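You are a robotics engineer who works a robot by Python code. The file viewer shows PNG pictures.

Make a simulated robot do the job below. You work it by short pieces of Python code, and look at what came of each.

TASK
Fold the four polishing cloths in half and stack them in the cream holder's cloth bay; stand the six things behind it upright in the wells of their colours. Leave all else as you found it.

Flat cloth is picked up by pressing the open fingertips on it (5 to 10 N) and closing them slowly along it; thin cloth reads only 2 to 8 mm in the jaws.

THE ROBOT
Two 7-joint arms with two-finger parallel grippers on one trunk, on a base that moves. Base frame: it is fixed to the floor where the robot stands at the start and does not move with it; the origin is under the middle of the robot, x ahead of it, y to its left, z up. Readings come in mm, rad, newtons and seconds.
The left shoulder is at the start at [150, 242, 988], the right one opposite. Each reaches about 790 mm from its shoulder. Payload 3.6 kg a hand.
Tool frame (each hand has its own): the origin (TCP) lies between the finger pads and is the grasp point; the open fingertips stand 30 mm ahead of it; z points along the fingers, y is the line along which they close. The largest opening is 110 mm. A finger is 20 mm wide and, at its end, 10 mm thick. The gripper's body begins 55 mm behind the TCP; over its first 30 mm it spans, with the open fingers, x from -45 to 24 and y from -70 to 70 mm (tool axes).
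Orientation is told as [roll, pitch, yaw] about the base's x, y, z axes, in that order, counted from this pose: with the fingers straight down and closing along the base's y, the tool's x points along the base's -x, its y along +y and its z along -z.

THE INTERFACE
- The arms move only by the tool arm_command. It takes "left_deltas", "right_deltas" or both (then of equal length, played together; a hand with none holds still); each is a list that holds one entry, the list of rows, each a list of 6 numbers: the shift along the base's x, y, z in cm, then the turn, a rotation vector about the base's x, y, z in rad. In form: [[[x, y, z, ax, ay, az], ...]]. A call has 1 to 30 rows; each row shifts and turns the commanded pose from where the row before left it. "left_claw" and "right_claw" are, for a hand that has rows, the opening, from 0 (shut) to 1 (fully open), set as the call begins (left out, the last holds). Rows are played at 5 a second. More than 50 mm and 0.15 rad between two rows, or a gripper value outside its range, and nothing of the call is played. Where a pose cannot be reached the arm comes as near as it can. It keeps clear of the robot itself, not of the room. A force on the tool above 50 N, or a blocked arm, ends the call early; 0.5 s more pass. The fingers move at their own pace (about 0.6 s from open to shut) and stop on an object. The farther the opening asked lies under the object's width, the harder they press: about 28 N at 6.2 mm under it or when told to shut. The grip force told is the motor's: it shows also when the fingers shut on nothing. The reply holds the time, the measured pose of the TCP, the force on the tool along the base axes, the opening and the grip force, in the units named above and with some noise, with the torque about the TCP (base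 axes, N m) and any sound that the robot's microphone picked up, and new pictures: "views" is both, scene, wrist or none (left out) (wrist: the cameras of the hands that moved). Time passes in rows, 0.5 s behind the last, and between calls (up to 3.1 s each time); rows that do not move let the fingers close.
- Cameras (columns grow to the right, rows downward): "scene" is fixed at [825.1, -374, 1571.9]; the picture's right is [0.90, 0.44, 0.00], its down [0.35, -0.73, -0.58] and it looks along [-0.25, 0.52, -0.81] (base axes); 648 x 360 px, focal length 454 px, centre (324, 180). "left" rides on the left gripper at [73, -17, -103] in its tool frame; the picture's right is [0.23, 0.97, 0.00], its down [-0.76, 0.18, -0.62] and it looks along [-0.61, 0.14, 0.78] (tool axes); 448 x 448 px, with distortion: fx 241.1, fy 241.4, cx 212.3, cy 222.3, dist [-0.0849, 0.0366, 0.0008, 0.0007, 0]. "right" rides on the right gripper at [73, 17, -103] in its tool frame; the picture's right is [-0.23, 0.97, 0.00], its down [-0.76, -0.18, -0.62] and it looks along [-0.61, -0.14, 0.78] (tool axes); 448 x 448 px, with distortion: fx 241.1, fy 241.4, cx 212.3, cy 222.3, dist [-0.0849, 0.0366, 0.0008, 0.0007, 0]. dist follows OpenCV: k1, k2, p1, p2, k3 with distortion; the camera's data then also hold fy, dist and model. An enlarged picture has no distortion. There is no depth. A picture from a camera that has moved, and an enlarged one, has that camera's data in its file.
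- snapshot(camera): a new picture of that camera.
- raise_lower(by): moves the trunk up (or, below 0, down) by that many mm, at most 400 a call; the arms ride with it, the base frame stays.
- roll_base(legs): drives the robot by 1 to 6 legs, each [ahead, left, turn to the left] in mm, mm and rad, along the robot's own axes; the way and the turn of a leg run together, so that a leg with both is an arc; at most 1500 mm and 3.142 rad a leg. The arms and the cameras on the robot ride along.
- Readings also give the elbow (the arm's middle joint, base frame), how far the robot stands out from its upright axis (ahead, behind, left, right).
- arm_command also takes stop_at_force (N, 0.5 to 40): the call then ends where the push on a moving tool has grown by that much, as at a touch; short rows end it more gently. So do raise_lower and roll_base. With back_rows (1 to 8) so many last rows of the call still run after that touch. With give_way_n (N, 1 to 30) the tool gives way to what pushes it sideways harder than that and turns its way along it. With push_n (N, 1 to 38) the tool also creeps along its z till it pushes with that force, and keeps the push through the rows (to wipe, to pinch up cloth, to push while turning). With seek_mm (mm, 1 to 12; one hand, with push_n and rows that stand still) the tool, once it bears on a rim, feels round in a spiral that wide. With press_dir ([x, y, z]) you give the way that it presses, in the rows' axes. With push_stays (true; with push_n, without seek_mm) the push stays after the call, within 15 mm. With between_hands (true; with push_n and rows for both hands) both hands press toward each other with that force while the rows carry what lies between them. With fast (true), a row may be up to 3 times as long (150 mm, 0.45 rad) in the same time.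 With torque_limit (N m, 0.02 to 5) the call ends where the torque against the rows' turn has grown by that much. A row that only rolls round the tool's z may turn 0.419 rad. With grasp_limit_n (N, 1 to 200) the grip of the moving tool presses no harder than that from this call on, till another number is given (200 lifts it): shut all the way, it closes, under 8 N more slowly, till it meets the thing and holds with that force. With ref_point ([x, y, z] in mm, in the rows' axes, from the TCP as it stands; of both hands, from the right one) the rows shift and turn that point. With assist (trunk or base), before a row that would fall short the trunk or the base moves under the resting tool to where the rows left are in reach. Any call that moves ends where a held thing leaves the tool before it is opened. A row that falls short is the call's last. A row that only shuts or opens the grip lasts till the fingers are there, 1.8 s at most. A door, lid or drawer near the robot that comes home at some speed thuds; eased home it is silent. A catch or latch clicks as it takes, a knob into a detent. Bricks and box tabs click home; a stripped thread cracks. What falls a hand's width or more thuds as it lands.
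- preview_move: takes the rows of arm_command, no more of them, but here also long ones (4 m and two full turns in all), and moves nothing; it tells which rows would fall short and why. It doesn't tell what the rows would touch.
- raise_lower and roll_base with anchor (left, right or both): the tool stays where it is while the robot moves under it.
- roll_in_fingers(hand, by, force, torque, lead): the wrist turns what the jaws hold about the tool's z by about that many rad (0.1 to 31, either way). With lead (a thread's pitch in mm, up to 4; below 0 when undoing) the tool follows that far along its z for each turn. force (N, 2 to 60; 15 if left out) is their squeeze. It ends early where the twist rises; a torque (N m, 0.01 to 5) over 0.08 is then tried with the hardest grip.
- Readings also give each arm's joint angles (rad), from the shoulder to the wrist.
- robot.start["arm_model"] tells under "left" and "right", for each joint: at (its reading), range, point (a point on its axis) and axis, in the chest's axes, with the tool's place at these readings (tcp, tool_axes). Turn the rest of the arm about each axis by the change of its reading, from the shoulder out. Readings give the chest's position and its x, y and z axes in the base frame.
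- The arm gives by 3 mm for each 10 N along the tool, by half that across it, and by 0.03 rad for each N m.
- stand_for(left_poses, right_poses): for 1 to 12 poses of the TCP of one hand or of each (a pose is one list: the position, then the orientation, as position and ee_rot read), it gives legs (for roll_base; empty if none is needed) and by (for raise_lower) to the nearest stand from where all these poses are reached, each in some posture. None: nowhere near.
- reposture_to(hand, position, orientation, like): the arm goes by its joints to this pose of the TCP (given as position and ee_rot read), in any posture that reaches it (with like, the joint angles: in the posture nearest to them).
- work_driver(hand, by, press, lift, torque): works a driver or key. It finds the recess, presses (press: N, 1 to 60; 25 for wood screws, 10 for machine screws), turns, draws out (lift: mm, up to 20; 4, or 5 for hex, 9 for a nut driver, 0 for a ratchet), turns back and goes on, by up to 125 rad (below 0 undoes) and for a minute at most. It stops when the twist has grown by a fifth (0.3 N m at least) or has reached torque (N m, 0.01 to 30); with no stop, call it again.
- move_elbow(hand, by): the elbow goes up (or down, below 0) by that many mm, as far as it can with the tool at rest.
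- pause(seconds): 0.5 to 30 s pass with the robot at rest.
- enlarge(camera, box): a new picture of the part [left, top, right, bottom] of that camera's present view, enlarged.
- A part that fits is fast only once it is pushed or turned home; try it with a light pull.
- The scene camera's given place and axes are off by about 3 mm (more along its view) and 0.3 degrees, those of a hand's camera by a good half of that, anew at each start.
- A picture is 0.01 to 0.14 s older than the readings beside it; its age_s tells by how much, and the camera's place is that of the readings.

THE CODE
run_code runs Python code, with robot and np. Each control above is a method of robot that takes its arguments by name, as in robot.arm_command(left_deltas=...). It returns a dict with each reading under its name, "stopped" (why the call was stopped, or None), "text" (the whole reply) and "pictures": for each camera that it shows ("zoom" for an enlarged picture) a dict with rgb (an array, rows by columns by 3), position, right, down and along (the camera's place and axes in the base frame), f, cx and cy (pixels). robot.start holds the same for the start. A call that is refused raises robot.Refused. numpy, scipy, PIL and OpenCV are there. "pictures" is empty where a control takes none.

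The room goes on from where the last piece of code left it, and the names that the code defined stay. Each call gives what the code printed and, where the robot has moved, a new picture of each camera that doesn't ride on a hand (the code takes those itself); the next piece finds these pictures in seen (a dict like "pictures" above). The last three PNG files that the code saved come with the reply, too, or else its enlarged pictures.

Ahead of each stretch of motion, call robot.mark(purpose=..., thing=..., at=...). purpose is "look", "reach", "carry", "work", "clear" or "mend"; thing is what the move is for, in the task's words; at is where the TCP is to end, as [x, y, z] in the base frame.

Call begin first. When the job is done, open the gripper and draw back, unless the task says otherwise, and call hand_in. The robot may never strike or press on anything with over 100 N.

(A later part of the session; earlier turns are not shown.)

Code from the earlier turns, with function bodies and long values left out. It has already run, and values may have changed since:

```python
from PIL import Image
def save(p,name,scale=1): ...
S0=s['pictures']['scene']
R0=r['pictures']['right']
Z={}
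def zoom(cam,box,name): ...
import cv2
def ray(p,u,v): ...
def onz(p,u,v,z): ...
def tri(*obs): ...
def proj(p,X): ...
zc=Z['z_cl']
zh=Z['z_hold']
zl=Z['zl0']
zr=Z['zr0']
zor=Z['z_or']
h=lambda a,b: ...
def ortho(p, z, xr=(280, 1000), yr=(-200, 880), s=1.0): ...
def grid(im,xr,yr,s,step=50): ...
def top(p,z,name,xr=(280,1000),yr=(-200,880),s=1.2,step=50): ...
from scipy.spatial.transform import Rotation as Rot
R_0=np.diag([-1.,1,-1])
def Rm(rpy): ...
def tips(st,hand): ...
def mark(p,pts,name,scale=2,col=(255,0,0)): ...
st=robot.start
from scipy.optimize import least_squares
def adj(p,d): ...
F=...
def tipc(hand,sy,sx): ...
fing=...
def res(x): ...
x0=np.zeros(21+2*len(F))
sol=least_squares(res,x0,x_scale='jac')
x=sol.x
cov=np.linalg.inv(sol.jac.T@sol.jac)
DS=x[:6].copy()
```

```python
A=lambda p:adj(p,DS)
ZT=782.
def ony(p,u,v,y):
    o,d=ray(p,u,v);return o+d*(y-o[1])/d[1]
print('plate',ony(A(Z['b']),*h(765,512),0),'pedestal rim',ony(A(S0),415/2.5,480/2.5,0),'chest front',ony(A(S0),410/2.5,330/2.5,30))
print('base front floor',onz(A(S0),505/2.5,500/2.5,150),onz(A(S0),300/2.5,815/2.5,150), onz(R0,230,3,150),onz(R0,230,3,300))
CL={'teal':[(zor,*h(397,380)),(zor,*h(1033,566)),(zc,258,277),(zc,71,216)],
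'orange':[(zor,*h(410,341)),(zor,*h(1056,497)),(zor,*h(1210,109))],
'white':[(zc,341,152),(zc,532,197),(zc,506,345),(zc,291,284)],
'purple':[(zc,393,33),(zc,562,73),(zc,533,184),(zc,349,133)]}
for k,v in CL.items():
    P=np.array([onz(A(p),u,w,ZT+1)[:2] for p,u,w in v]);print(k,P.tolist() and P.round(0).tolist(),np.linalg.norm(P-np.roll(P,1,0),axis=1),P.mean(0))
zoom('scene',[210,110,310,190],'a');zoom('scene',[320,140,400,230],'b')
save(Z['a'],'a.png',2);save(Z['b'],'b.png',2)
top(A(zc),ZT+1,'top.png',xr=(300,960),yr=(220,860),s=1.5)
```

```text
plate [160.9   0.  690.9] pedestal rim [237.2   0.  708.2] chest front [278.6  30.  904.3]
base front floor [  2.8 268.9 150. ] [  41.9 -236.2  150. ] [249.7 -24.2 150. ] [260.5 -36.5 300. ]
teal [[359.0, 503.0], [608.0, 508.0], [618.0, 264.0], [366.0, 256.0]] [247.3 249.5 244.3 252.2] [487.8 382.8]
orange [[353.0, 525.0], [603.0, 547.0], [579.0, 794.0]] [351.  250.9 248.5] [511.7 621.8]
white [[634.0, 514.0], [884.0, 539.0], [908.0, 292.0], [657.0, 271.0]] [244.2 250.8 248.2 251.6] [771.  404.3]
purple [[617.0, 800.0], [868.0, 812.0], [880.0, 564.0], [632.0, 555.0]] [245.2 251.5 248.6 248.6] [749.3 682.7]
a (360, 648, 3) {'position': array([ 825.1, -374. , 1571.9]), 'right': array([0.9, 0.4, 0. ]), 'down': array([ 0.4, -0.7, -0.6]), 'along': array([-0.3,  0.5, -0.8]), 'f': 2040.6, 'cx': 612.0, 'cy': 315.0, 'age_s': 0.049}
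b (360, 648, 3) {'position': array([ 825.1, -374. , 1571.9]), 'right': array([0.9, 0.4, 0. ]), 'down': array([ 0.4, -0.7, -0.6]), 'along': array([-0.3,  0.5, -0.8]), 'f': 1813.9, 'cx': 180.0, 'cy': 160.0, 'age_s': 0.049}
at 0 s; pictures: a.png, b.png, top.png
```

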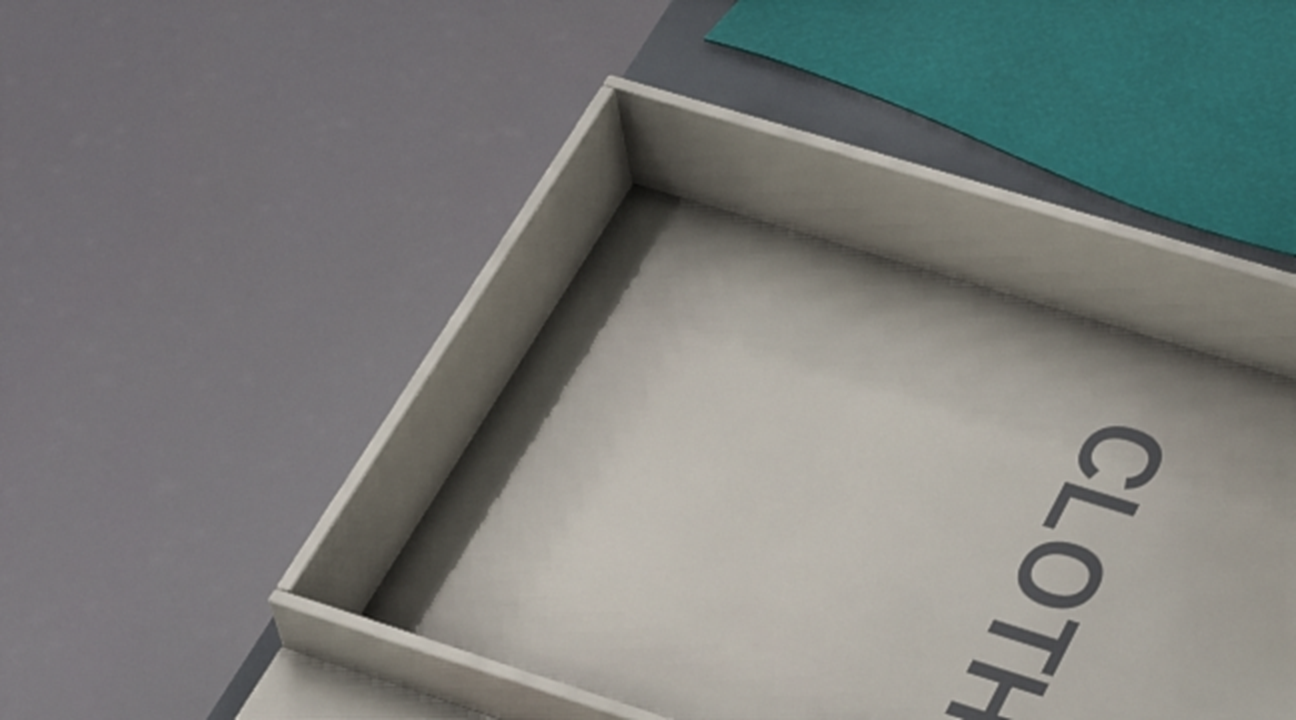

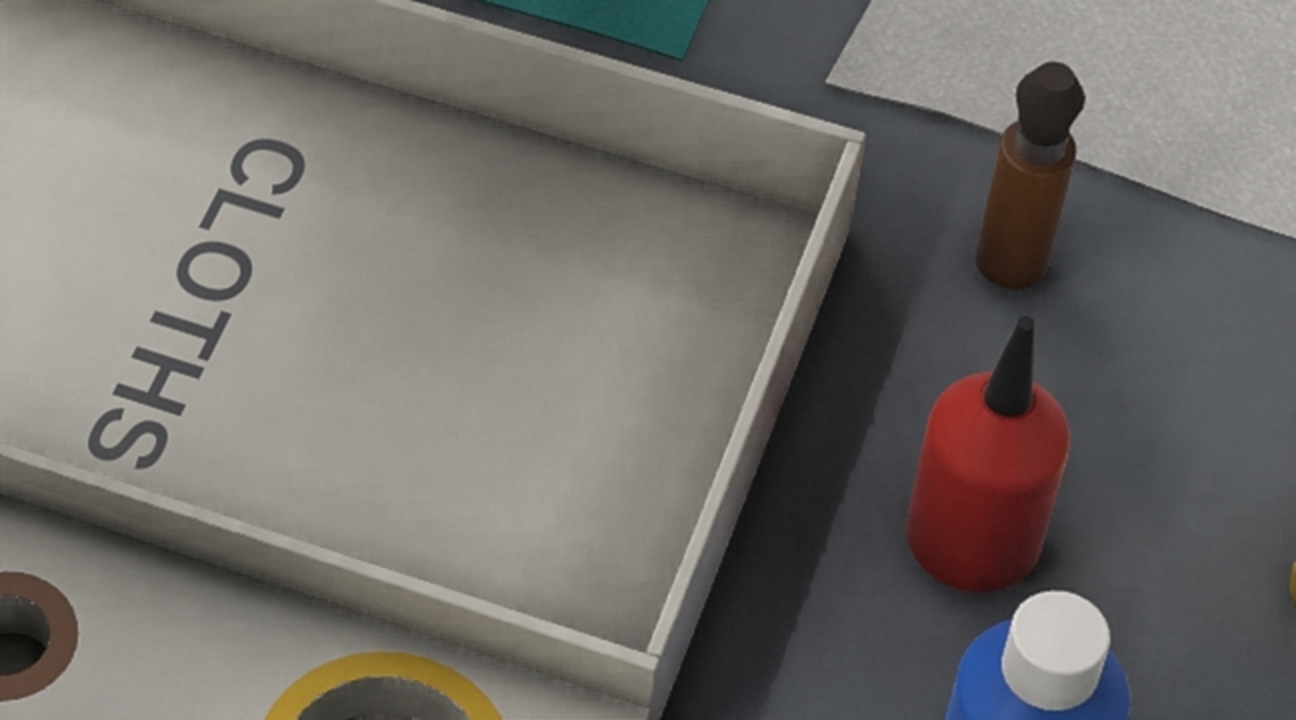

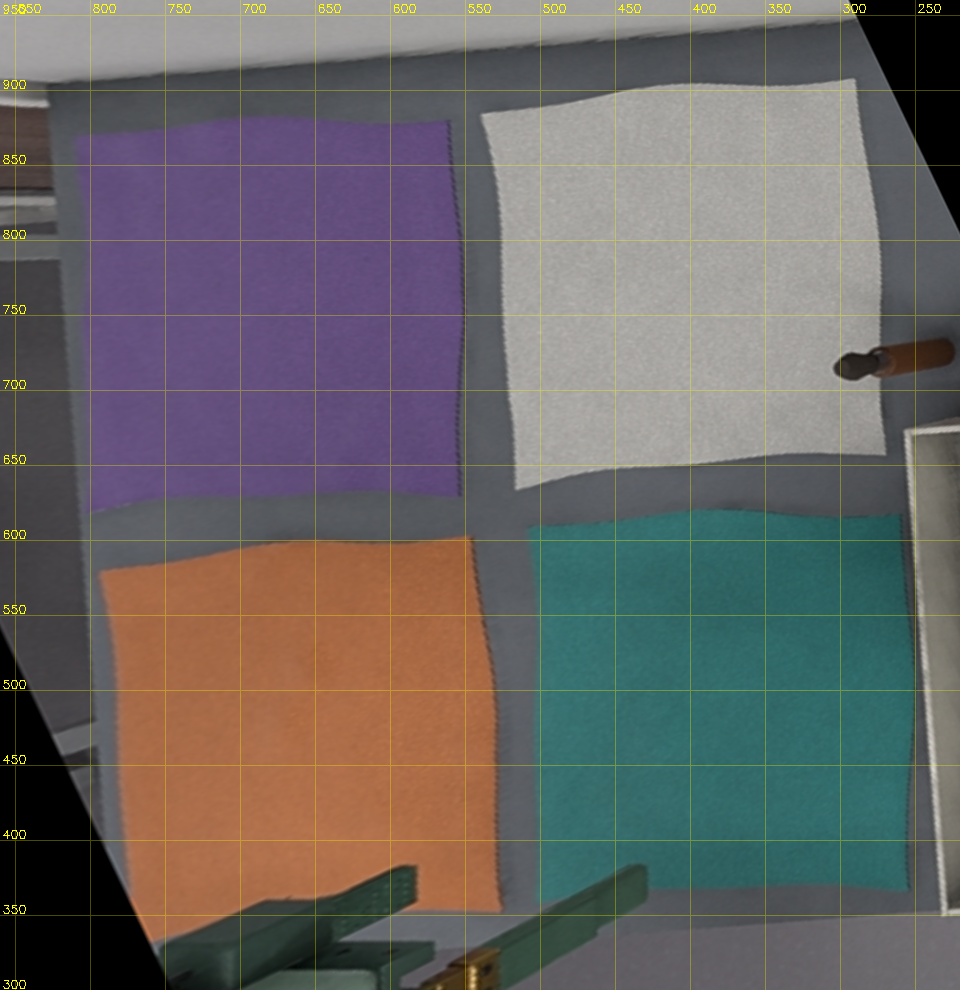

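```python
ZR=821.5
za,zb=A(Z['a']),A(Z['b'])
rim=np.array([onz(za,*h(611,76),ZR),onz(za,*h(270,598),ZR),onz(zb,*h(656,671),ZR),onz(zb,*h(864,134),ZR)])[:,:2]
print(rim,np.linalg.norm(rim-np.roll(rim,1,0),axis=1),rim.mean(0))
u=(rim[2]-rim[1]+rim[3]-rim[0]);print('yaw',np.arctan2(u[1],u[0]))
c_in=onz(za,*h(617,91),ZR);print(c_in)
for z in (780,784,788): print(z,onz(za,*h(634,185),z))
def now():
    r=robot.snapshot(camera='scene');return r
r=now();print(r.keys());print(r['text'])
def P(x,y,z,yaw=0,roll=0,pitch=0): return [x,y,z,roll,pitch,yaw]
tests={
'teal L far':([P(570,385,812,.02),P(612,95,830,.075)],[P(410,381,812,.02),P(452,83,830,.075)]),
'teal R far':([P(410,381,812,.02),P(452,83,830,.075)],[P(570,385,812,.02),P(612,95,830,.075)]),
'white x':([P(851,411,812,.09)],[P(691,397,812,.09)]),
'white y':([P(768,484,812,1.66)],[P(782,324,812,1.66)]),
'purple y':([P(748,762,812,1.6)],[P(754,602,812,1.6)]),
'black':([],[P(930,-25,815,0,0,-.5)])}
for k,(a,b) in tests.items():
    try:
        kw={}
        if a: kw['left_poses']=a
        kw['right_poses']=b
        print(k,robot.stand_for(**kw)['text'])
    except Exception as e: print(k,repr(e))
```

```text
[[373.6 202.5]
 [386.6  28.7]
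 [695.   51.7]
 [680.9 226.3]] [308.2 174.3 309.3 175.1] [534.  127.3]
yaw 0.07587545496655153
[377.6 198.7 821.5]
780 [373.9 203.5 780. ]
784 [376.2 200.6 784. ]
788 [378.5 197.7 788. ]
dict_keys(['stopped', 'text', 'taken', 'pictures'])
taken
teal L far legs: [[75.0, 225.0, 0.0]]
by: 0.0
teal R far legs: [[75.0, 150.0, 0.0], [0.0, 0.0, 0.262]]
by: 100.0
white x legs: [[225.0, 375.0, 0.0], [0.0, 0.0, -0.262]]
by: 200.0
white y legs: [[225.0, 375.0, 0.0]]
by: 200.0
purple y legs: [[300.0, 1050.0, 0.0], [0.0, 0.0, -0.524]]
by: 0.0
black legs: [[75.0, 0.0, 0.0], [0.0, 0.0, 1.047]]
by: 0.0
at 0 s; pictures: scene
```

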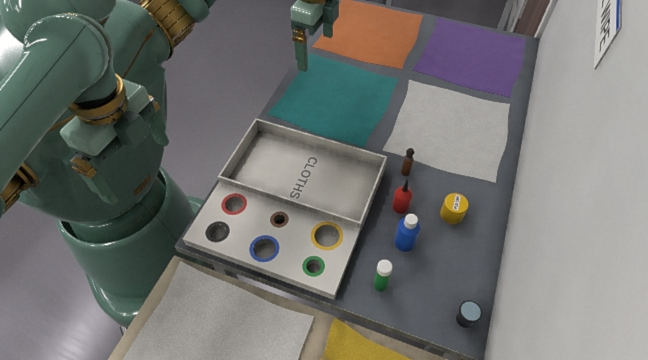

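```python
ST=dict(robot.start)
def upd(r):
    for k,v in r.items():
        if k!='pictures': ST[k]=v
    return r
def pose(hand): return np.array(ST[hand+'_position'],float),Rm(ST[hand+'_ee_rot'])
def RR(yaw=0,roll=0,pitch=0): return Rm([roll,pitch,yaw])
def longrows(hand,wps):
    p,R=pose(hand);rows=[]
    for q,Q in wps:
        q=np.array(q,float);rows.append([float(a) for a in list((q-p)/10)+list(Rot.from_matrix(Q@R.T).as_rotvec())]);p,R=q,Q
    return rows
def prev(L=None,R=None,shift=(0,0,0),show=True):
    kw={};s=np.array(shift,float)
    if L: kw['left_deltas']=[longrows('left',[(np.array(q)-s,Q) for q,Q in L])]
    if R: kw['right_deltas']=[longrows('right',[(np.array(q)-s,Q) for q,Q in R])]
    r=robot.preview_move(**kw)
    if show: print(shift,r['text'])
    return r
for sh in [(0,220,0),(40,220,0),(70,220,0)]:
    r=prev([((570,385,900),RR(.02)),((570,385,812),RR(.02)),((570,385,1000),RR(.02)),((612,180,950),RR(.075)),((612,95,830),RR(.075,.5))],
     [((410,381,900),RR(.02)),((410,381,812),RR(.02)),((410,381,1000),RR(.02)),((452,170,950),RR(.075)),((452,83,830),RR(.075,.5))],sh)
print(r.keys())
for dx in (60,100,130,160):
    prev([((768,484,900),RR(1.66)),((768,484,812),RR(1.66)),((768,484,1000),RR(1.66))],[((782,324,900),RR(1.66)),((782,324,812),RR(1.66)),((782,324,1000),RR(1.66))],(dx,404,0))
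```

```text
(0, 220, 0) left hand would fall short: row 5 (row 5: joint 2 at its end (1 is at the shoulder); short by 80.0 mm and 0.262 rad; no clear posture reaches the last pose from here; it does with the base 71.0 mm ahead and -71.0 to the left; it does with the tool turned by [-0.349, -0.349, -0.175] rad about the base axes; with assist the robot looks for a place from which the rows are in reach)
(40, 220, 0) left hand would fall short: row 5 (row 5: joint 2 at its end (1 is at the shoulder); short by 54.0 mm and 0.175 rad; no clear posture reaches the last pose from here; it does with the base 0.0 mm ahead and -100.0 to the left; it does with the tool turned by [-0.524, -0.035, 0.0] rad about the base axes; with assist the robot looks for a place from which the rows are in reach)
(70, 220, 0) left hand would fall short: row 5 (row 5: joint 2 at its end (1 is at the shoulder); short by 40.0 mm and 0.14 rad; no clear posture reaches the last pose from here; it does with the base 0.0 mm ahead and -100.0 to the left; it does with the tool turned by [-0.175, -0.175, -0.087] rad about the base axes; with assist the robot looks for a place from which the rows are in reach)
right hand would fall short: row 5 (row 5: joint 4 at its end (1 is at the shoulder); short by 13.0 mm and 0.035 rad; the last pose is in reach with the trunk moved by 50.0 mm; with assist the robot looks for a place from which the rows are in reach)
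dict_keys(['stopped', 'text', 'left hand would fall short', 'right hand would fall short', 'pictures'])
(60, 404, 0) left hand would fall short: row 3 (row 3: the arm is stretched; short by 34.0 mm and 0.0 rad; no clear posture reaches the last pose from here; it does with the base 100.0 mm ahead and 0.0 to the left; it does with the tool turned by [0.052, -0.524, 0.0] rad about the base axes; with assist the robot looks for a place from which the rows are in reach)
right hand would fall short: row 1, 2, 3 (row 1: joint 7 at its end (1 is at the shoulder); short by 265.0 mm and 1.222 rad; no clear posture reaches the last pose from here; it does with the base 100.0 mm ahead and 0.0 to the left; it does with the tool turned by [0.052, -0.524, 0.0] rad about the base axes; with assist the robot looks for a place from which the rows are in reach)
(100, 404, 0) left hand would fall short: row 3 (row 3: joint 5, 7 at its end (1 is at the shoulder); short by 19.0 mm and 0.0 rad; another posture of the arm reaches the last pose; with assist the robot looks for a place from which the rows are in reach)
right hand would fall short: row 1, 2, 3 (row 1: joint 7 at its end (1 is at the shoulder); short by 236.0 mm and 1.187 rad; another posture of the arm reaches the last pose; with assist the robot looks for a place from which the rows are in reach)
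(130, 404, 0) left hand would fall short: row 3 (row 3: joint 5, 7 at its end (1 is at the shoulder); short by 30.0 mm and 0.0 rad; another posture of the arm reaches the last pose; with assist the robot looks for a place from which the rows are in reach)
right hand would fall short: row 1, 2, 3 (row 1: joint 7 at its end (1 is at the shoulder); short by 212.0 mm and 1.187 rad; another posture of the arm reaches the last pose; with assist the robot looks for a place from which the rows are in reach)
(160, 404, 0) left hand would fall short: row 3 (row 3: joint 5, 7 at its end (1 is at the shoulder); short by 37.0 mm and 0.017 rad; another posture of the arm reaches the last pose; with assist the robot looks for a place from which the rows are in reach)
right hand would fall short: row 1, 2, 3 (row 1: joint 7 at its end (1 is at the shoulder); short by 192.0 mm and 1.152 rad; another posture of the arm reaches the last pose; with assist the robot looks for a place from which the rows are in reach)
at 0 s; pictures: scene
```

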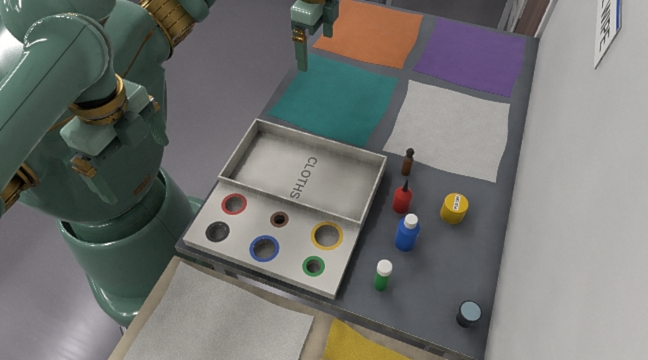

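```python
AM=robot.start['arm_model']
CP0=np.array(robot.start['chest position']);CA0=np.array(robot.start['chest axes']).T
def fk(hand,q,full=False):
    m=AM[hand];R=np.eye(3);t=np.zeros(3);pts=[];axs=[]
    for a,p,q0,qi in zip(m['axis'],m['point'],m['at'],q):
        a=np.array(a)/np.linalg.norm(a);p=np.array(p);pts.append(R@p+t);axs.append(R@a)
        Ri=Rot.from_rotvec(a*(qi-q0)).as_matrix();t=R@(p-Ri@p)+t;R=R@Ri
    P_=R@np.array(m['tcp'])+t;Q=R@np.array(m['tool_axes']).T
    return (P_,Q,np.array(pts),np.array(axs)) if full else (P_,Q)
p_,Q_=fk('left',AM['left']['at']);print(CA0@p_+CP0,CA0@Q_)
def chest(stand):
    x,y,th=stand[:3];dz=stand[3] if len(stand)>3 else 0
    Rz=Rot.from_rotvec([0,0,th]).as_matrix();return Rz@(CP0-[2.2,0,0])+[x,y,dz],Rz@CA0
def ik(hand,p,Q,stand,q0,it=60):
    c,C=chest(stand);pt=C.T@(np.array(p,float)-c);Qt=C.T@Q;q=np.array(q0,float);rg=np.array(AM[hand]['range']);mid=rg.mean(1);hw=(rg[:,1]-rg[:,0])/2
    for i in range(it):
        P_,Q_,pts,axs=fk(hand,q,True)
        e=np.r_[(pt-P_)/300,Rot.from_matrix(Qt@Q_.T).as_rotvec()]
        J=np.vstack([np.cross(axs,P_-pts).T/300,axs.T]);Ji=J.T@np.linalg.inv(J@J.T+1e-3*np.eye(6))
        g=-((q-mid)/hw)**7*.25*(i<it-8)
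        dq=Ji@e+(np.eye(7)-Ji@J)@g;dq*=min(1,.3/max(1e-9,np.abs(dq).max()));q=np.clip(q+dq,rg[:,0],rg[:,1])
    P_,Q_,pts,axs=fk(hand,q,True)
    return q,np.linalg.norm(pt-P_),np.linalg.norm(Rot.from_matrix(Qt@Q_.T).as_rotvec()),np.minimum(q-rg[:,0],rg[:,1]-q).min(),C@pts[3]+c
def chain(hand,wps,q0=None):
    q=np.array(AM[hand]['at']) if q0 is None else q0
    for p,ang,stand in wps:
        q,ep,er,mg,el=ik(hand,p,RR(*ang),stand,q)
        print('  ',hand,p,ang,stand,'q',np.round(q,2).tolist(),'err %.0f %.2f margin %.2f'%(ep,er,mg),el.round(0))
    return q
for sp,sb in [((40,380,0),(40,80,0)),((40,260,0),(40,80,0))]:
  print('L far yaw0');chain('left',[((570,385,812),(0,),sp),((570,385,980),(0,),sp),((612,240,940),(.07,),sb),((612,80,830),(.07,.5),sb)])
  chain('right',[((410,381,812),(0,),sp),((410,381,980),(0,),sp),((452,228,940),(.07,),sb),((452,68,830),(.07,.5),sb)])
  print('R far yaw0');chain('right',[((570,385,812),(0,),sp),((570,385,980),(0,),sp),((612,240,940),(.07,),sb),((612,80,830),(.07,.5),sb)])
  chain('left',[((410,381,812),(0,),sp),((410,381,980),(0,),sp),((452,228,940),(.07,),sb),((452,68,830),(.07,.5),sb)])
```

```text
[468.8 318.  984.7] [[-1. -0. -0.]
 [-0.  1. -0.]
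 [ 0. -0. -1.]]
L far yaw0
   left (570, 385, 812) (0,) (40, 380, 0) q [2.05, 0.23, -1.65, 1.66, 2.24, -1.82, 1.99] err 0 0.00 margin 0.62 [ 497.  665. 1018.]
   left (570, 385, 980) (0,) (40, 380, 0) q [2.38, 0.19, -1.56, 1.47, 2.71, -2.11, 2.03] err 0 0.00 margin 0.15 [ 471.  652. 1120.]
   left (612, 240, 940) (0.07,) (40, 80, 0) q [2.33, 0.59, -1.66, 1.63, 2.6, -2.07, 1.81] err 0 0.00 margin 0.27 [ 444.  472. 1090.]
   left (612, 80, 830) (0.07, 0.5) (40, 80, 0) q [2.17, -0.17, -1.9, 1.09, 2.64, -2.32, 2.1] err 0 0.00 margin 0.22 [ 485.  241. 1047.]
   right (410, 381, 812) (0,) (40, 380, 0) q [2.19, 0.18, -1.71, 2.18, -1.91, 1.62, -1.66] err 0 0.00 margin 0.33 [ 492.  109. 1059.]
   right (410, 381, 980) (0,) (40, 380, 0) q [2.44, 0.22, -1.39, 1.99, -1.66, 1.98, -1.96] err 0 0.00 margin 0.52 [ 459.   97. 1141.]
   right (452, 228, 940) (0.07,) (40, 80, 0) q [2.42, -0.23, -1.55, 1.43, -1.71, 1.88, -2.15] err 0 0.00 margin 0.17 [ 453.  -61. 1124.]
   right (452, 68, 830) (0.07, 0.5) (40, 80, 0) q [1.99, 0.59, -1.59, 2.28, -1.9, 1.24, -1.86] err 0 0.00 margin 0.23 [ 463. -312. 1001.]
R far yaw0
   right (570, 385, 812) (0,) (40, 380, 0) q [2.17, 0.18, -1.8, 1.63, -1.85, 1.65, -2.24] err 0 0.00 margin 0.58 [ 494.  110. 1052.]
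   right (570, 385, 980) (0,) (40, 380, 0) q [2.46, 0.16, -1.67, 1.44, -1.71, 1.98, -2.52] err 0 0.00 margin 0.48 [ 461.  118. 1141.]
   right (612, 240, 940) (0.07,) (40, 80, 0) q [2.32, -0.4, -1.75, 0.47, -1.81, 2.1, -2.95] err 61 0.11 margin 0.00 [ 447.  -13. 1085.]
   right (612, 80, 830) (0.07, 0.5) (40, 80, 0) q [1.97, 0.44, -1.58, 1.62, -1.68, 1.32, -2.45] err 0 0.00 margin 0.55 [ 483. -267.  997.]
   left (410, 381, 812) (0,) (40, 380, 0) q [2.31, 0.17, -1.81, 2.19, 2.19, -1.46, 2.36] err 0 0.00 margin 0.32 [ 483.  646. 1093.]
   left (410, 381, 980) (0,) (40, 380, 0) q [2.55, 0.24, -1.49, 2.0, 2.78, -1.85, 2.35] err 0 0.00 margin 0.08 [ 443.  669. 1166.]
   left (452, 228, 940) (0.07,) (40, 80, 0) q [2.52, 0.75, -1.66, 2.24, 2.69, -1.88, 2.15] err 0 0.00 margin 0.17 [ 399.  512. 1121.]
   left (452, 68, 830) (0.07, 0.5) (40, 80, 0) q [2.38, -0.16, -1.91, 1.71, 2.73, -1.99, 2.41] err 0 0.00 margin 0.13 [ 467.  244. 1108.]
L far yaw0
   left (570, 385, 812) (0,) (40, 260, 0) q [2.06, 0.6, -1.67, 1.89, 2.23, -1.82, 1.86] err 0 0.00 margin 0.62 [ 461.  653. 1018.]
   left (570, 385, 980) (0,) (40, 260, 0) q [2.45, 0.54, -1.65, 1.71, 2.73, -2.08, 1.88] err 0 0.00 margin 0.13 [ 436.  638. 1124.]
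   left (612, 240, 940) (0.07,) (40, 80, 0) q [2.33, 0.59, -1.66, 1.63, 2.6, -2.07, 1.81] err 0 0.00 margin 0.27 [ 444.  472. 1090.]
   left (612, 80, 830) (0.07, 0.5) (40, 80, 0) q [2.17, -0.17, -1.9, 1.09, 2.64, -2.32, 2.1] err 0 0.00 margin 0.22 [ 485.  241. 1047.]
   right (410, 381, 812) (0,) (40, 260, 0) q [2.17, -0.19, -1.68, 1.77, -1.88, 1.65, -1.71] err 0 0.00 margin 0.21 [ 483.  105. 1052.]
   right (410, 381, 980) (0,) (40, 260, 0) q [2.49, -0.15, -1.44, 1.59, -1.67, 1.95, -1.99] err 0 0.00 margin 0.25 [ 447.   95. 1148.]
   right (452, 228, 940) (0.07,) (40, 80, 0) q [2.42, -0.23, -1.55, 1.43, -1.71, 1.88, -2.15] err 0 0.00 margin 0.17 [ 453.  -61. 1124.]
   right (452, 68, 830) (0.07, 0.5) (40, 80, 0) q [1.99, 0.59, -1.59, 2.28, -1.9, 1.24, -1.86] err 0 0.00 margin 0.23 [ 463. -312. 1001.]
R far yaw0
   right (570, 385, 812) (0,) (40, 260, 0) q [2.12, -0.21, -1.76, 1.19, -1.85, 1.72, -2.3] err 0 0.00 margin 0.19 [ 484.  111. 1036.]
   right (570, 385, 980) (0,) (40, 260, 0) q [2.45, -0.26, -1.68, 0.96, -1.72, 2.04, -2.61] err 0 0.00 margin 0.14 [ 447.  126. 1129.]
   right (612, 240, 940) (0.07,) (40, 80, 0) q [2.32, -0.4, -1.75, 0.47, -1.81, 2.1, -2.95] err 61 0.11 margin 0.00 [ 447.  -13. 1085.]
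   right (612, 80, 830) (0.07, 0.5) (40, 80, 0) q [1.97, 0.44, -1.58, 1.62, -1.68, 1.32, -2.45] err 0 0.00 margin 0.55 [ 483. -267.  997.]
   left (410, 381, 812) (0,) (40, 260, 0) q [2.26, 0.62, -1.81, 2.47, 2.16, -1.6, 2.28] err 0 0.00 margin 0.04 [ 447.  661. 1064.]
   left (410, 381, 980) (0,) (40, 260, 0) q [2.61, 0.66, -1.55, 2.25, 2.86, -1.9, 2.21] err 0 0.00 margin 0.00 [ 396.  670. 1153.]
   left (452, 228, 940) (0.07,) (40, 80, 0) q [2.52, 0.75, -1.66, 2.24, 2.69, -1.88, 2.15] err 0 0.00 margin 0.17 [ 399.  512. 1121.]
   left (452, 68, 830) (0.07, 0.5) (40, 80, 0) q [2.38, -0.16, -1.91, 1.71, 2.73, -1.99, 2.41] err 0 0.00 margin 0.13 [ 467.  244. 1108.]
at 0 s; pictures: none, as the robot has not moved
```

```python
BC=np.array([534.,127.3]);BY=0.076
def bay(u,v,z): return np.array([BC[0]+u*np.cos(BY)-v*np.sin(BY),BC[1]+u*np.sin(BY)+v*np.cos(BY),z])
def Rt(yaw,tilt,axis_yaw): # tilt about the horizontal fold line
    return Rot.from_rotvec(tilt*np.array([np.cos(axis_yaw),np.sin(axis_yaw),0])).as_matrix()@RR(yaw)
def laypose(u,v,ztip,tilt,flip=0):
    Q=Rt(BY-flip*np.pi,tilt,BY);return bay(u,v,ztip)-30*Q[:,2],Q
PATH=[(150,900,0),(83,895,.1),(35,872,.25),(-8,838,.4),(-35,803,.45)]
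def margin(hand,poses,stand,q0=None):
    q=np.array(AM[hand]['at']) if q0 is None else q0;out=[]
    for p,Q in poses:
        q,ep,er,mg,el=ik(hand,p,Q,stand,q,40);out.append(min(mg,q[3]-.55) if ep<2 and er<.01 else -ep/100-er)
    return np.array(out),q
qf={}
for hand,p in(('left',(600,200,900)),('right',(450,0,900))):
    q=np.array(AM[hand]['at'])
    for y in np.linspace(0,-np.pi,6): q=ik(hand,p,RR(y),(0,100,0),q)[0]
    qf[hand]=q;print(q)
np.set_printoptions(precision=2)
for stand in [(20,100,0),(40,100,0),(40,130,0),(20,200,-.15),(40,200,-.15),(20,260,-.3),(40,280,-.3),(40,300,-.35),(60,330,-.4)]:
    o=[]
    for flip in(0,1):
        for hand,u in(('left',85),('right',-85)):
            o.append(margin(hand,[laypose(u,*PATH[i],flip) for i in(0,2,4)],stand,qf[hand] if flip else None)[0])
    print(stand,*o)
```

```text
[ 2.2  0.4 -1.6  1.5  2.5 -2.1 -1.4]
[ 2.3  0.6 -1.6  2.1 -1.8  1.9  0.9]
(20, 100, 0) [0.3  0.25 0.16] [0.09 0.56 0.29] [0.3  0.26 0.16] [0.09 0.56 0.29]
(40, 100, 0) [0.29 0.24 0.2 ] [0.09 0.5  0.22] [0.29 0.24 0.21] [0.09 0.5  0.22]
(40, 130, 0) [0.29 0.23 0.08] [0.19 0.42 0.18] [0.29 0.23 0.09] [0.19 0.42 0.18]
(20, 200, -0.15) [ 0.29  0.2  -0.01] [0.22 0.51 0.35] [ 0.29  0.21 -0.01] [0.22 0.5  0.35]
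(40, 200, -0.15) [0.28 0.19 0.11] [0.22 0.43 0.27] [0.28 0.2  0.11] [0.22 0.43 0.27]
(20, 260, -0.3) [ 0.28  0.17 -0.02] [0.21 0.59 0.41] [ 0.28  0.18 -0.02] [0.21 0.59 0.49]
(40, 280, -0.3) [ 0.28  0.16 -0.07] [0.29 0.48 0.4 ] [ 0.28  0.16 -0.07] [0.29 0.48 0.41]
(40, 300, -0.35) [ 0.28  0.15 -0.11] [0.29 0.52 0.31] [ 0.28  0.16 -0.11] [0.29 0.52 0.47]
(60, 330, -0.4) [ 0.27  0.13 -0.07] [0.34 0.48 0.23] [ 0.27  0.14 -0.07] [0.33 0.48 0.46]
at 0 s; pictures: none, as the robot has not moved
```

```python
from scipy.spatial.transform import Slerp
from scipy.interpolate import PchipInterpolator
def brief(r):
    print('t',r.get('time'),'stopped:',r.get('stopped'))
    for hd in('left','right'):
        print(' ',hd,r[hd+'_position'],r[hd+'_ee_rot'],'F',r[hd+'_force'],'gap',r[hd+'_finger_gap'],'g',r[hd+'_gripper_force'],'q',np.round(r[hd+'_joint angles'],2).tolist())
    known=('time','left_','right_','trunk','stands','chest axes')
    print(' ',' | '.join(l for l in r['text'].split('\n') if not l.startswith(known)))
def plan(W,step=32,rstep=.12,ease=True,n=None):
    # W: {hand:[(p,Q),...]}, same count for both; smooth path through the waypoints
    P_={hd:[pose(hd)]+[(np.array(p,float),Q) for p,Q in w] for hd,w in W.items()}
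    m=len(next(iter(P_.values())))
    seg=[max(max(np.linalg.norm(w[i+1][0]-w[i][0])/step,np.linalg.norm(Rot.from_matrix(w[i+1][1]@w[i][1].T).as_rotvec())/rstep,1e-3) for w in P_.values()) for i in range(m-1)]
    s=np.r_[0,np.cumsum(seg)];N=n or max(1,int(np.ceil(s[-1]+(1 if ease and s[-1]>1.5 else 0))))
    while True:
        wgt=np.ones(N)
        if ease and N>=3: wgt[0]=wgt[-1]=.5
        tt=np.clip(np.r_[0,np.cumsum(wgt)]/wgt.sum()*s[-1],0,s[-1]);out={};ok=True
        for hd,w in P_.items():
            ps=PchipInterpolator(s,np.array([a for a,b in w]))(tt);Rs=Slerp(s,Rot.from_matrix([b for a,b in w]))(tt)
            rows=[[float(a) for a in np.r_[(ps[i+1]-ps[i])/10,(Rs[i+1]*Rs[i].inv()).as_rotvec()]] for i in range(N)]
            ok&=all(np.linalg.norm(r_[:3])<4.9 and np.linalg.norm(r_[3:])<.147 for r_ in rows);out[hd+'_deltas']=[rows]
        if ok: return out
        N+=1
def mk(L,R):
    W={}
    if L: W['left']=L
    if R: W['right']=R
    return W
def check(L=None,R=None,**k):
    kw=plan(mk(L,R),**k);r=robot.preview_move(**kw);print(len(next(iter(kw.values()))[0]),'rows:',r['text']);return not any('fall short' in a for a in r.keys())
def go(L=None,R=None,step=32,rstep=.12,ease=True,n=None,force=False,**kw):
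    d=plan(mk(L,R),step,rstep,ease,n);pv=robot.preview_move(**d)
    if any('fall short' in a for a in pv.keys()) and not force:
        print('NOT MOVED:',pv['text']);raise RuntimeError('short')
    r=upd(robot.arm_command(**d,**kw));brief(r);return r
def drive(x,y,th=0,**kw):
    bx,by,bt=ST['robot x, y, heading'];d=np.array([x-bx,y-by]);c,s=np.cos(bt),np.sin(bt)
    r=upd(robot.roll_base(legs=[[float(c*d[0]+s*d[1]),float(-s*d[0]+c*d[1]),float(th-bt)]],**kw));brief(r);return r
def line(c,yaw,hw=85):
    d=np.array([np.cos(yaw),np.sin(yaw)]);return np.array(c)+hw*d,np.array(c)-hw*d
pf,pn=line((491,380),.025)
for sy in (225,250):
  prev([((*pf,915),RR(.025)),((*pf,812),RR(.025)),((*pf,935),RR(.025))],[((*pn,915),RR(.025)),((*pn,812),RR(.025)),((*pn,935),RR(.025))],(33,sy,0))
prev([laypose(85,*p) for p in PATH],[laypose(-85,*p) for p in PATH],(33,105,0))
```

```text
(33, 225, 0) every row is in reach
(33, 250, 0) every row is in reach
(33, 105, 0) every row is in reach
at 0 s; pictures: scene
```

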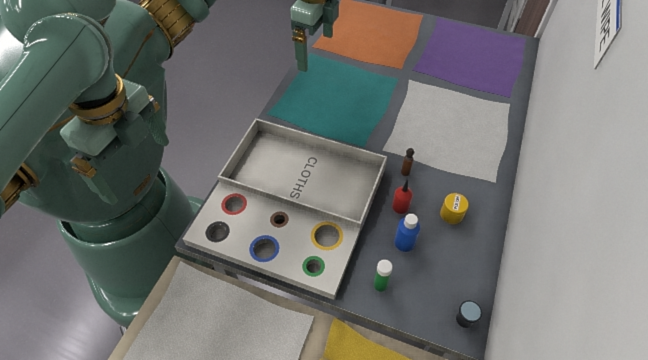

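```python
robot.mark(purpose='reach',thing='teal polishing cloth',at=[576,382,812])
drive(35,230)
r=go([((*pf,915),RR(.025))],[((*pn,915),RR(.025))],left_claw=.44,right_claw=.44,views='wrist')
L1,R1=r['pictures']['left'],r['pictures']['right']
def pair(a,b,name,s=1.6):
    im=np.hstack([np.asarray(a['rgb']),np.asarray(b['rgb'])]).astype('uint8');Image.fromarray(im).resize((int(im.shape[1]*s),int(im.shape[0]*s)),Image.LANCZOS).save(name)
pair(L1,R1,'w.png')
xr=(330,700);yr=(190,560)
Image.fromarray(np.hstack([grid(ortho(p,783,xr,yr,2),xr,yr,2) for p in(L1,R1)])).save('top.png')
```

```text
t 2.1 stopped: None
  left [501.2, 552.9, 984.0] [-0.005, 0.005, 0.007] F [0.0, -0.1, -0.3] gap 109.9 g 0.0 q [2.7, 1.13, -1.85, 1.98, 2.87, -2.3, 1.71]
  right [427.5, 111.3, 1059.9] [0.007, -0.001, -0.002] F [-0.3, 0.3, -0.1] gap 109.9 g 0.0 q [2.61, 0.61, -1.39, 1.99, -1.65, 2.28, -2.44]
  robot x, y, heading: [35.6, 236.4, -0.001] | chest position: [165.2, 234.1, 995.5]
t 5.4 stopped: None
  left [575.6, 382.0, 915.2] [0.0, 0.003, 0.026] F [0.0, 0.5, -0.2] gap 48.1 g 0.0 q [2.39, 0.61, -1.77, 1.79, 2.54, -1.89, 1.77]
  right [406.0, 377.9, 915.8] [0.003, 0.002, 0.019] F [-0.2, -0.2, 0.0] gap 48.9 g 0.0 q [2.34, -0.23, -1.49, 1.6, -1.79, 1.87, -1.91]
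  left joints allow a turn about the tool's z of: [5.411, -1.745] | right joints allow a turn about the tool's z of: [5.411, -1.047] | robot x, y, heading: [35.6, 236.5, -0.001] | chest position: [165.4, 234.0, 995.5]
at 5 s; pictures: scene, w.png, top.png
```

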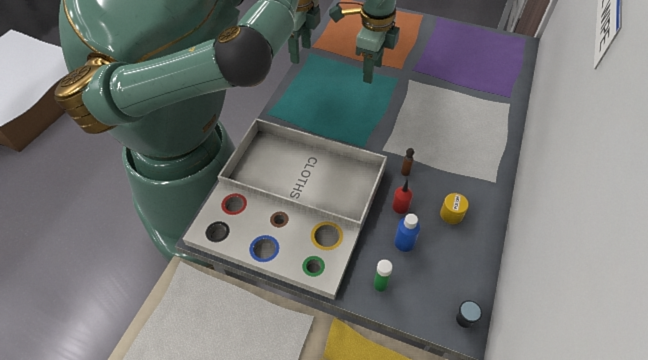

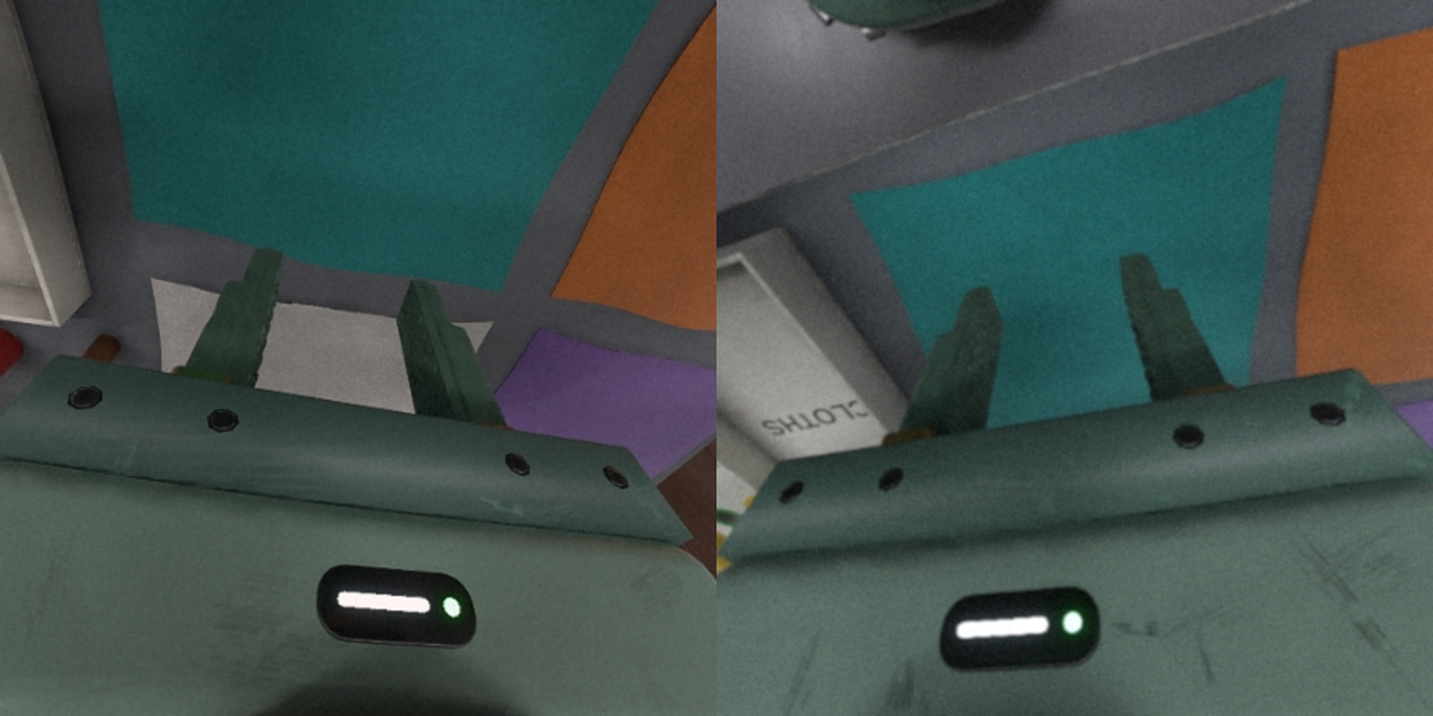

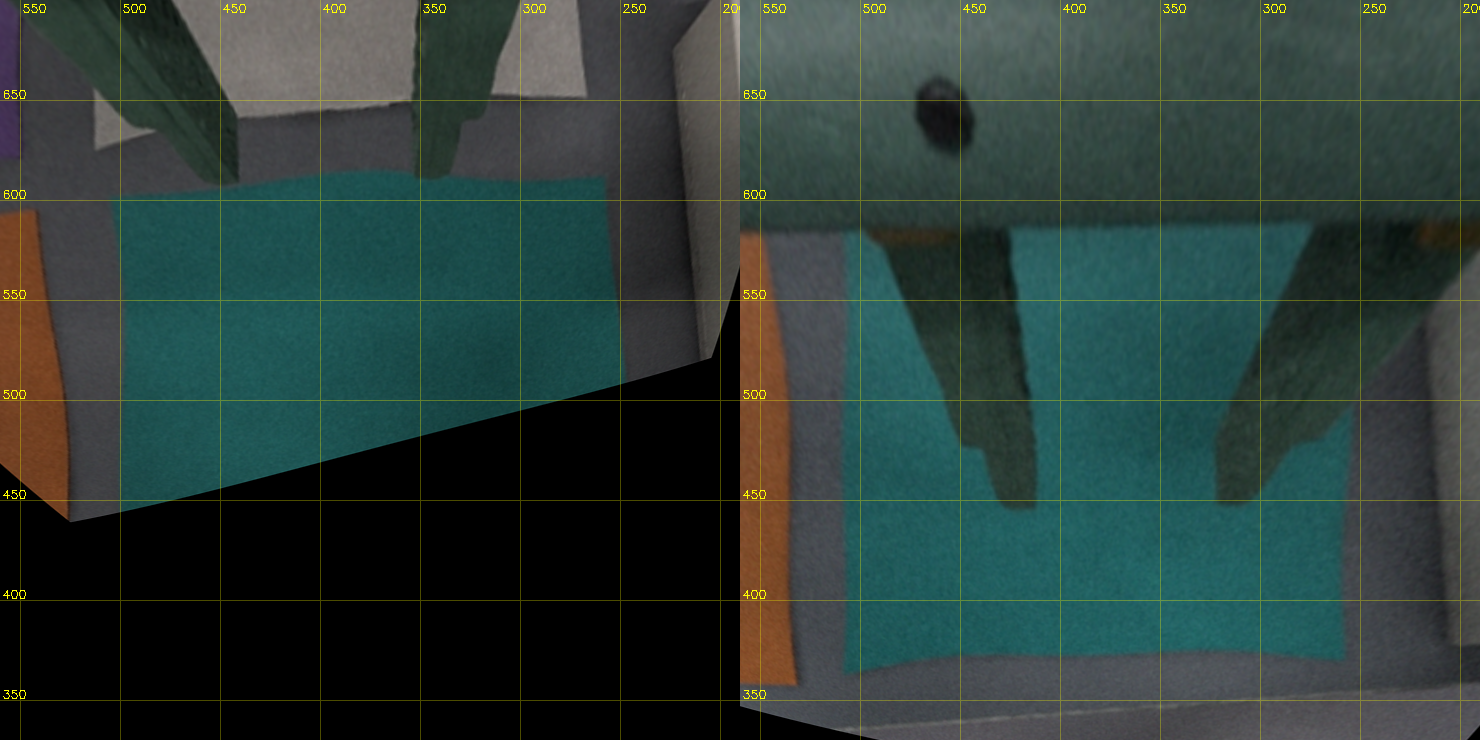

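```python
pf=np.array([572,378.5]);pn=np.array([409,383.])
go([((*pf,826),RR(.025))],[((*pn,826),RR(.025))])
r=go([((*pf,802),RR(.025))],[((*pn,802),RR(.025))],step=4,ease=False,stop_at_force=3)
```

```text
t 6.7 stopped: None
  left [571.5, 378.3, 826.2] [0.004, -0.002, 0.019] F [-0.1, 0.1, 0.1] gap 48.1 g 0.0 q [2.2, 0.63, -1.8, 1.88, 2.27, -1.73, 1.77]
  right [407.8, 382.6, 825.5] [-0.005, -0.002, 0.028] F [-0.1, 0.1, 0.5] gap 48.9 g 0.0 q [2.16, -0.27, -1.64, 1.64, -1.91, 1.74, -1.81]
  left joints allow a turn about the tool's z of: [5.411, -1.745] | right joints allow a turn about the tool's z of: [5.236, -1.222] | robot x, y, heading: [35.6, 236.5, -0.001] | chest position: [165.3, 234.0, 995.6]
t 8.3 stopped: stopped in row 6 (right hand): the force on the tool changed by as much as was asked; the commanded pose now lies on the row's line, as far along as the tool got
  left [572.2, 377.9, 813.1] [-0.002, -0.001, 0.026] F [-0.3, -0.1, -0.2] gap 48.1 g 0.0 q [2.17, 0.63, -1.8, 1.88, 2.23, -1.7, 1.77]
  right [409.1, 383.7, 813.3] [-0.004, -0.002, 0.028] F [0.3, 0.6, 1.9] gap 48.9 g 0.3 q [2.14, -0.27, -1.66, 1.64, -1.92, 1.71, -1.8]
  left joints allow a turn about the tool's z of: [5.411, -1.745] | right joints allow a turn about the tool's z of: [5.236, -1.222] | robot x, y, heading: [35.6, 236.5, -0.001] | chest position: [165.4, 234.0, 995.6] | stopped in row 6 (right hand): the force on the tool changed by as much as was asked; the commanded pose now lies on the row's line, as far along as the tool got
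at 8 s; pictures: scene
```

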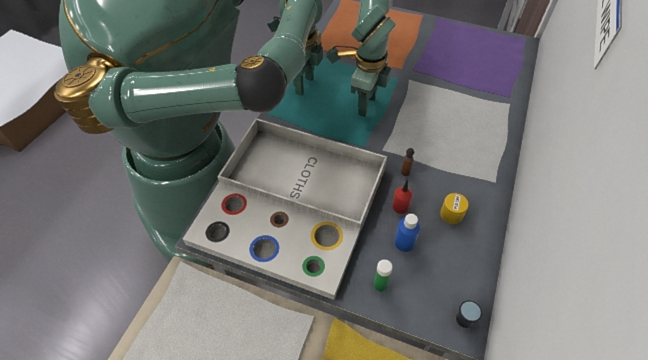

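```python
def still(n,hands=('left','right'),**kw):
    d={hd+'_deltas':[[[0]*6]*n] for hd in hands}
    r=upd(robot.arm_command(**d,**kw));brief(r);return r
robot.mark(purpose='work',thing='teal polishing cloth',at=[572,378,810])
r=still(4,push_n=7,views='wrist');pair(r['pictures']['left'],r['pictures']['right'],'w.png')
```

```text
t 9.2 stopped: None
  left [572.5, 378.0, 811.8] [-0.007, -0.004, 0.028] F [1.1, 1.9, 8.4] gap 48.1 g 0.0 q [2.16, 0.63, -1.8, 1.88, 2.22, -1.7, 1.76]
  right [409.1, 383.6, 813.0] [0.002, -0.002, 0.026] F [1.7, -0.3, 7.0] gap 48.9 g 0.1 q [2.13, -0.27, -1.66, 1.64, -1.92, 1.71, -1.79]
  left joints allow a turn about the tool's z of: [5.411, -1.745] | right joints allow a turn about the tool's z of: [5.236, -1.222] | robot x, y, heading: [35.6, 236.5, -0.001] | chest position: [164.7, 233.9, 995.8]
at 9 s; pictures: scene, w.png
```

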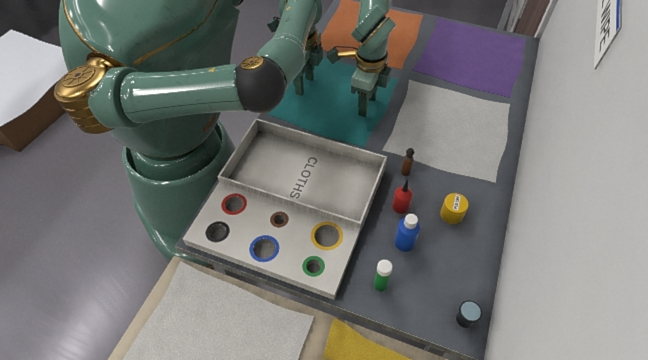

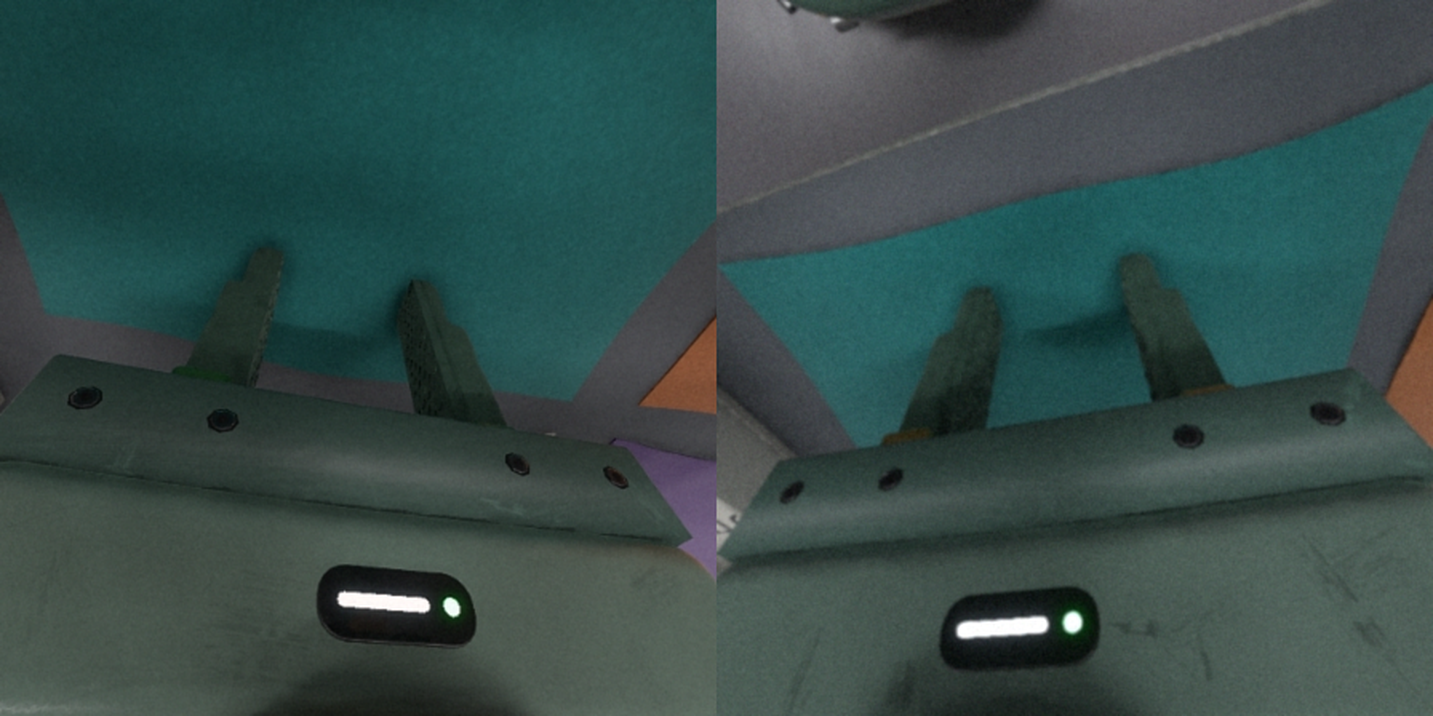

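```python
r=still(6,push_n=7,left_claw=0,right_claw=0,grasp_limit_n=25,views='wrist');pair(r['pictures']['left'],r['pictures']['right'],'w.png')
def zs(box,name='z.png',s=2):
    p=robot.enlarge(camera='scene',box=box)['pictures']['zoom'];save(p,name,s);return p
zs([255,40,415,150])
```

```text
t 11.8 stopped: None
  left [571.5, 378.1, 811.6] [-0.007, -0.002, 0.029] F [-1.5, 1.0, 6.1] gap 2.2 g 27.6 q [2.17, 0.63, -1.8, 1.88, 2.23, -1.7, 1.77]
  right [408.7, 383.6, 812.9] [0.0, 0.003, 0.026] F [0.0, -0.8, 6.5] gap 2.2 g 28.2 q [2.13, -0.27, -1.66, 1.64, -1.92, 1.71, -1.8]
  left joints allow a turn about the tool's z of: [5.411, -1.745] | right joints allow a turn about the tool's z of: [5.236, -1.222] | robot x, y, heading: [35.6, 236.5, -0.001] | chest position: [164.4, 233.7, 995.8]
at 12 s; pictures: scene, w.png, z.png
```

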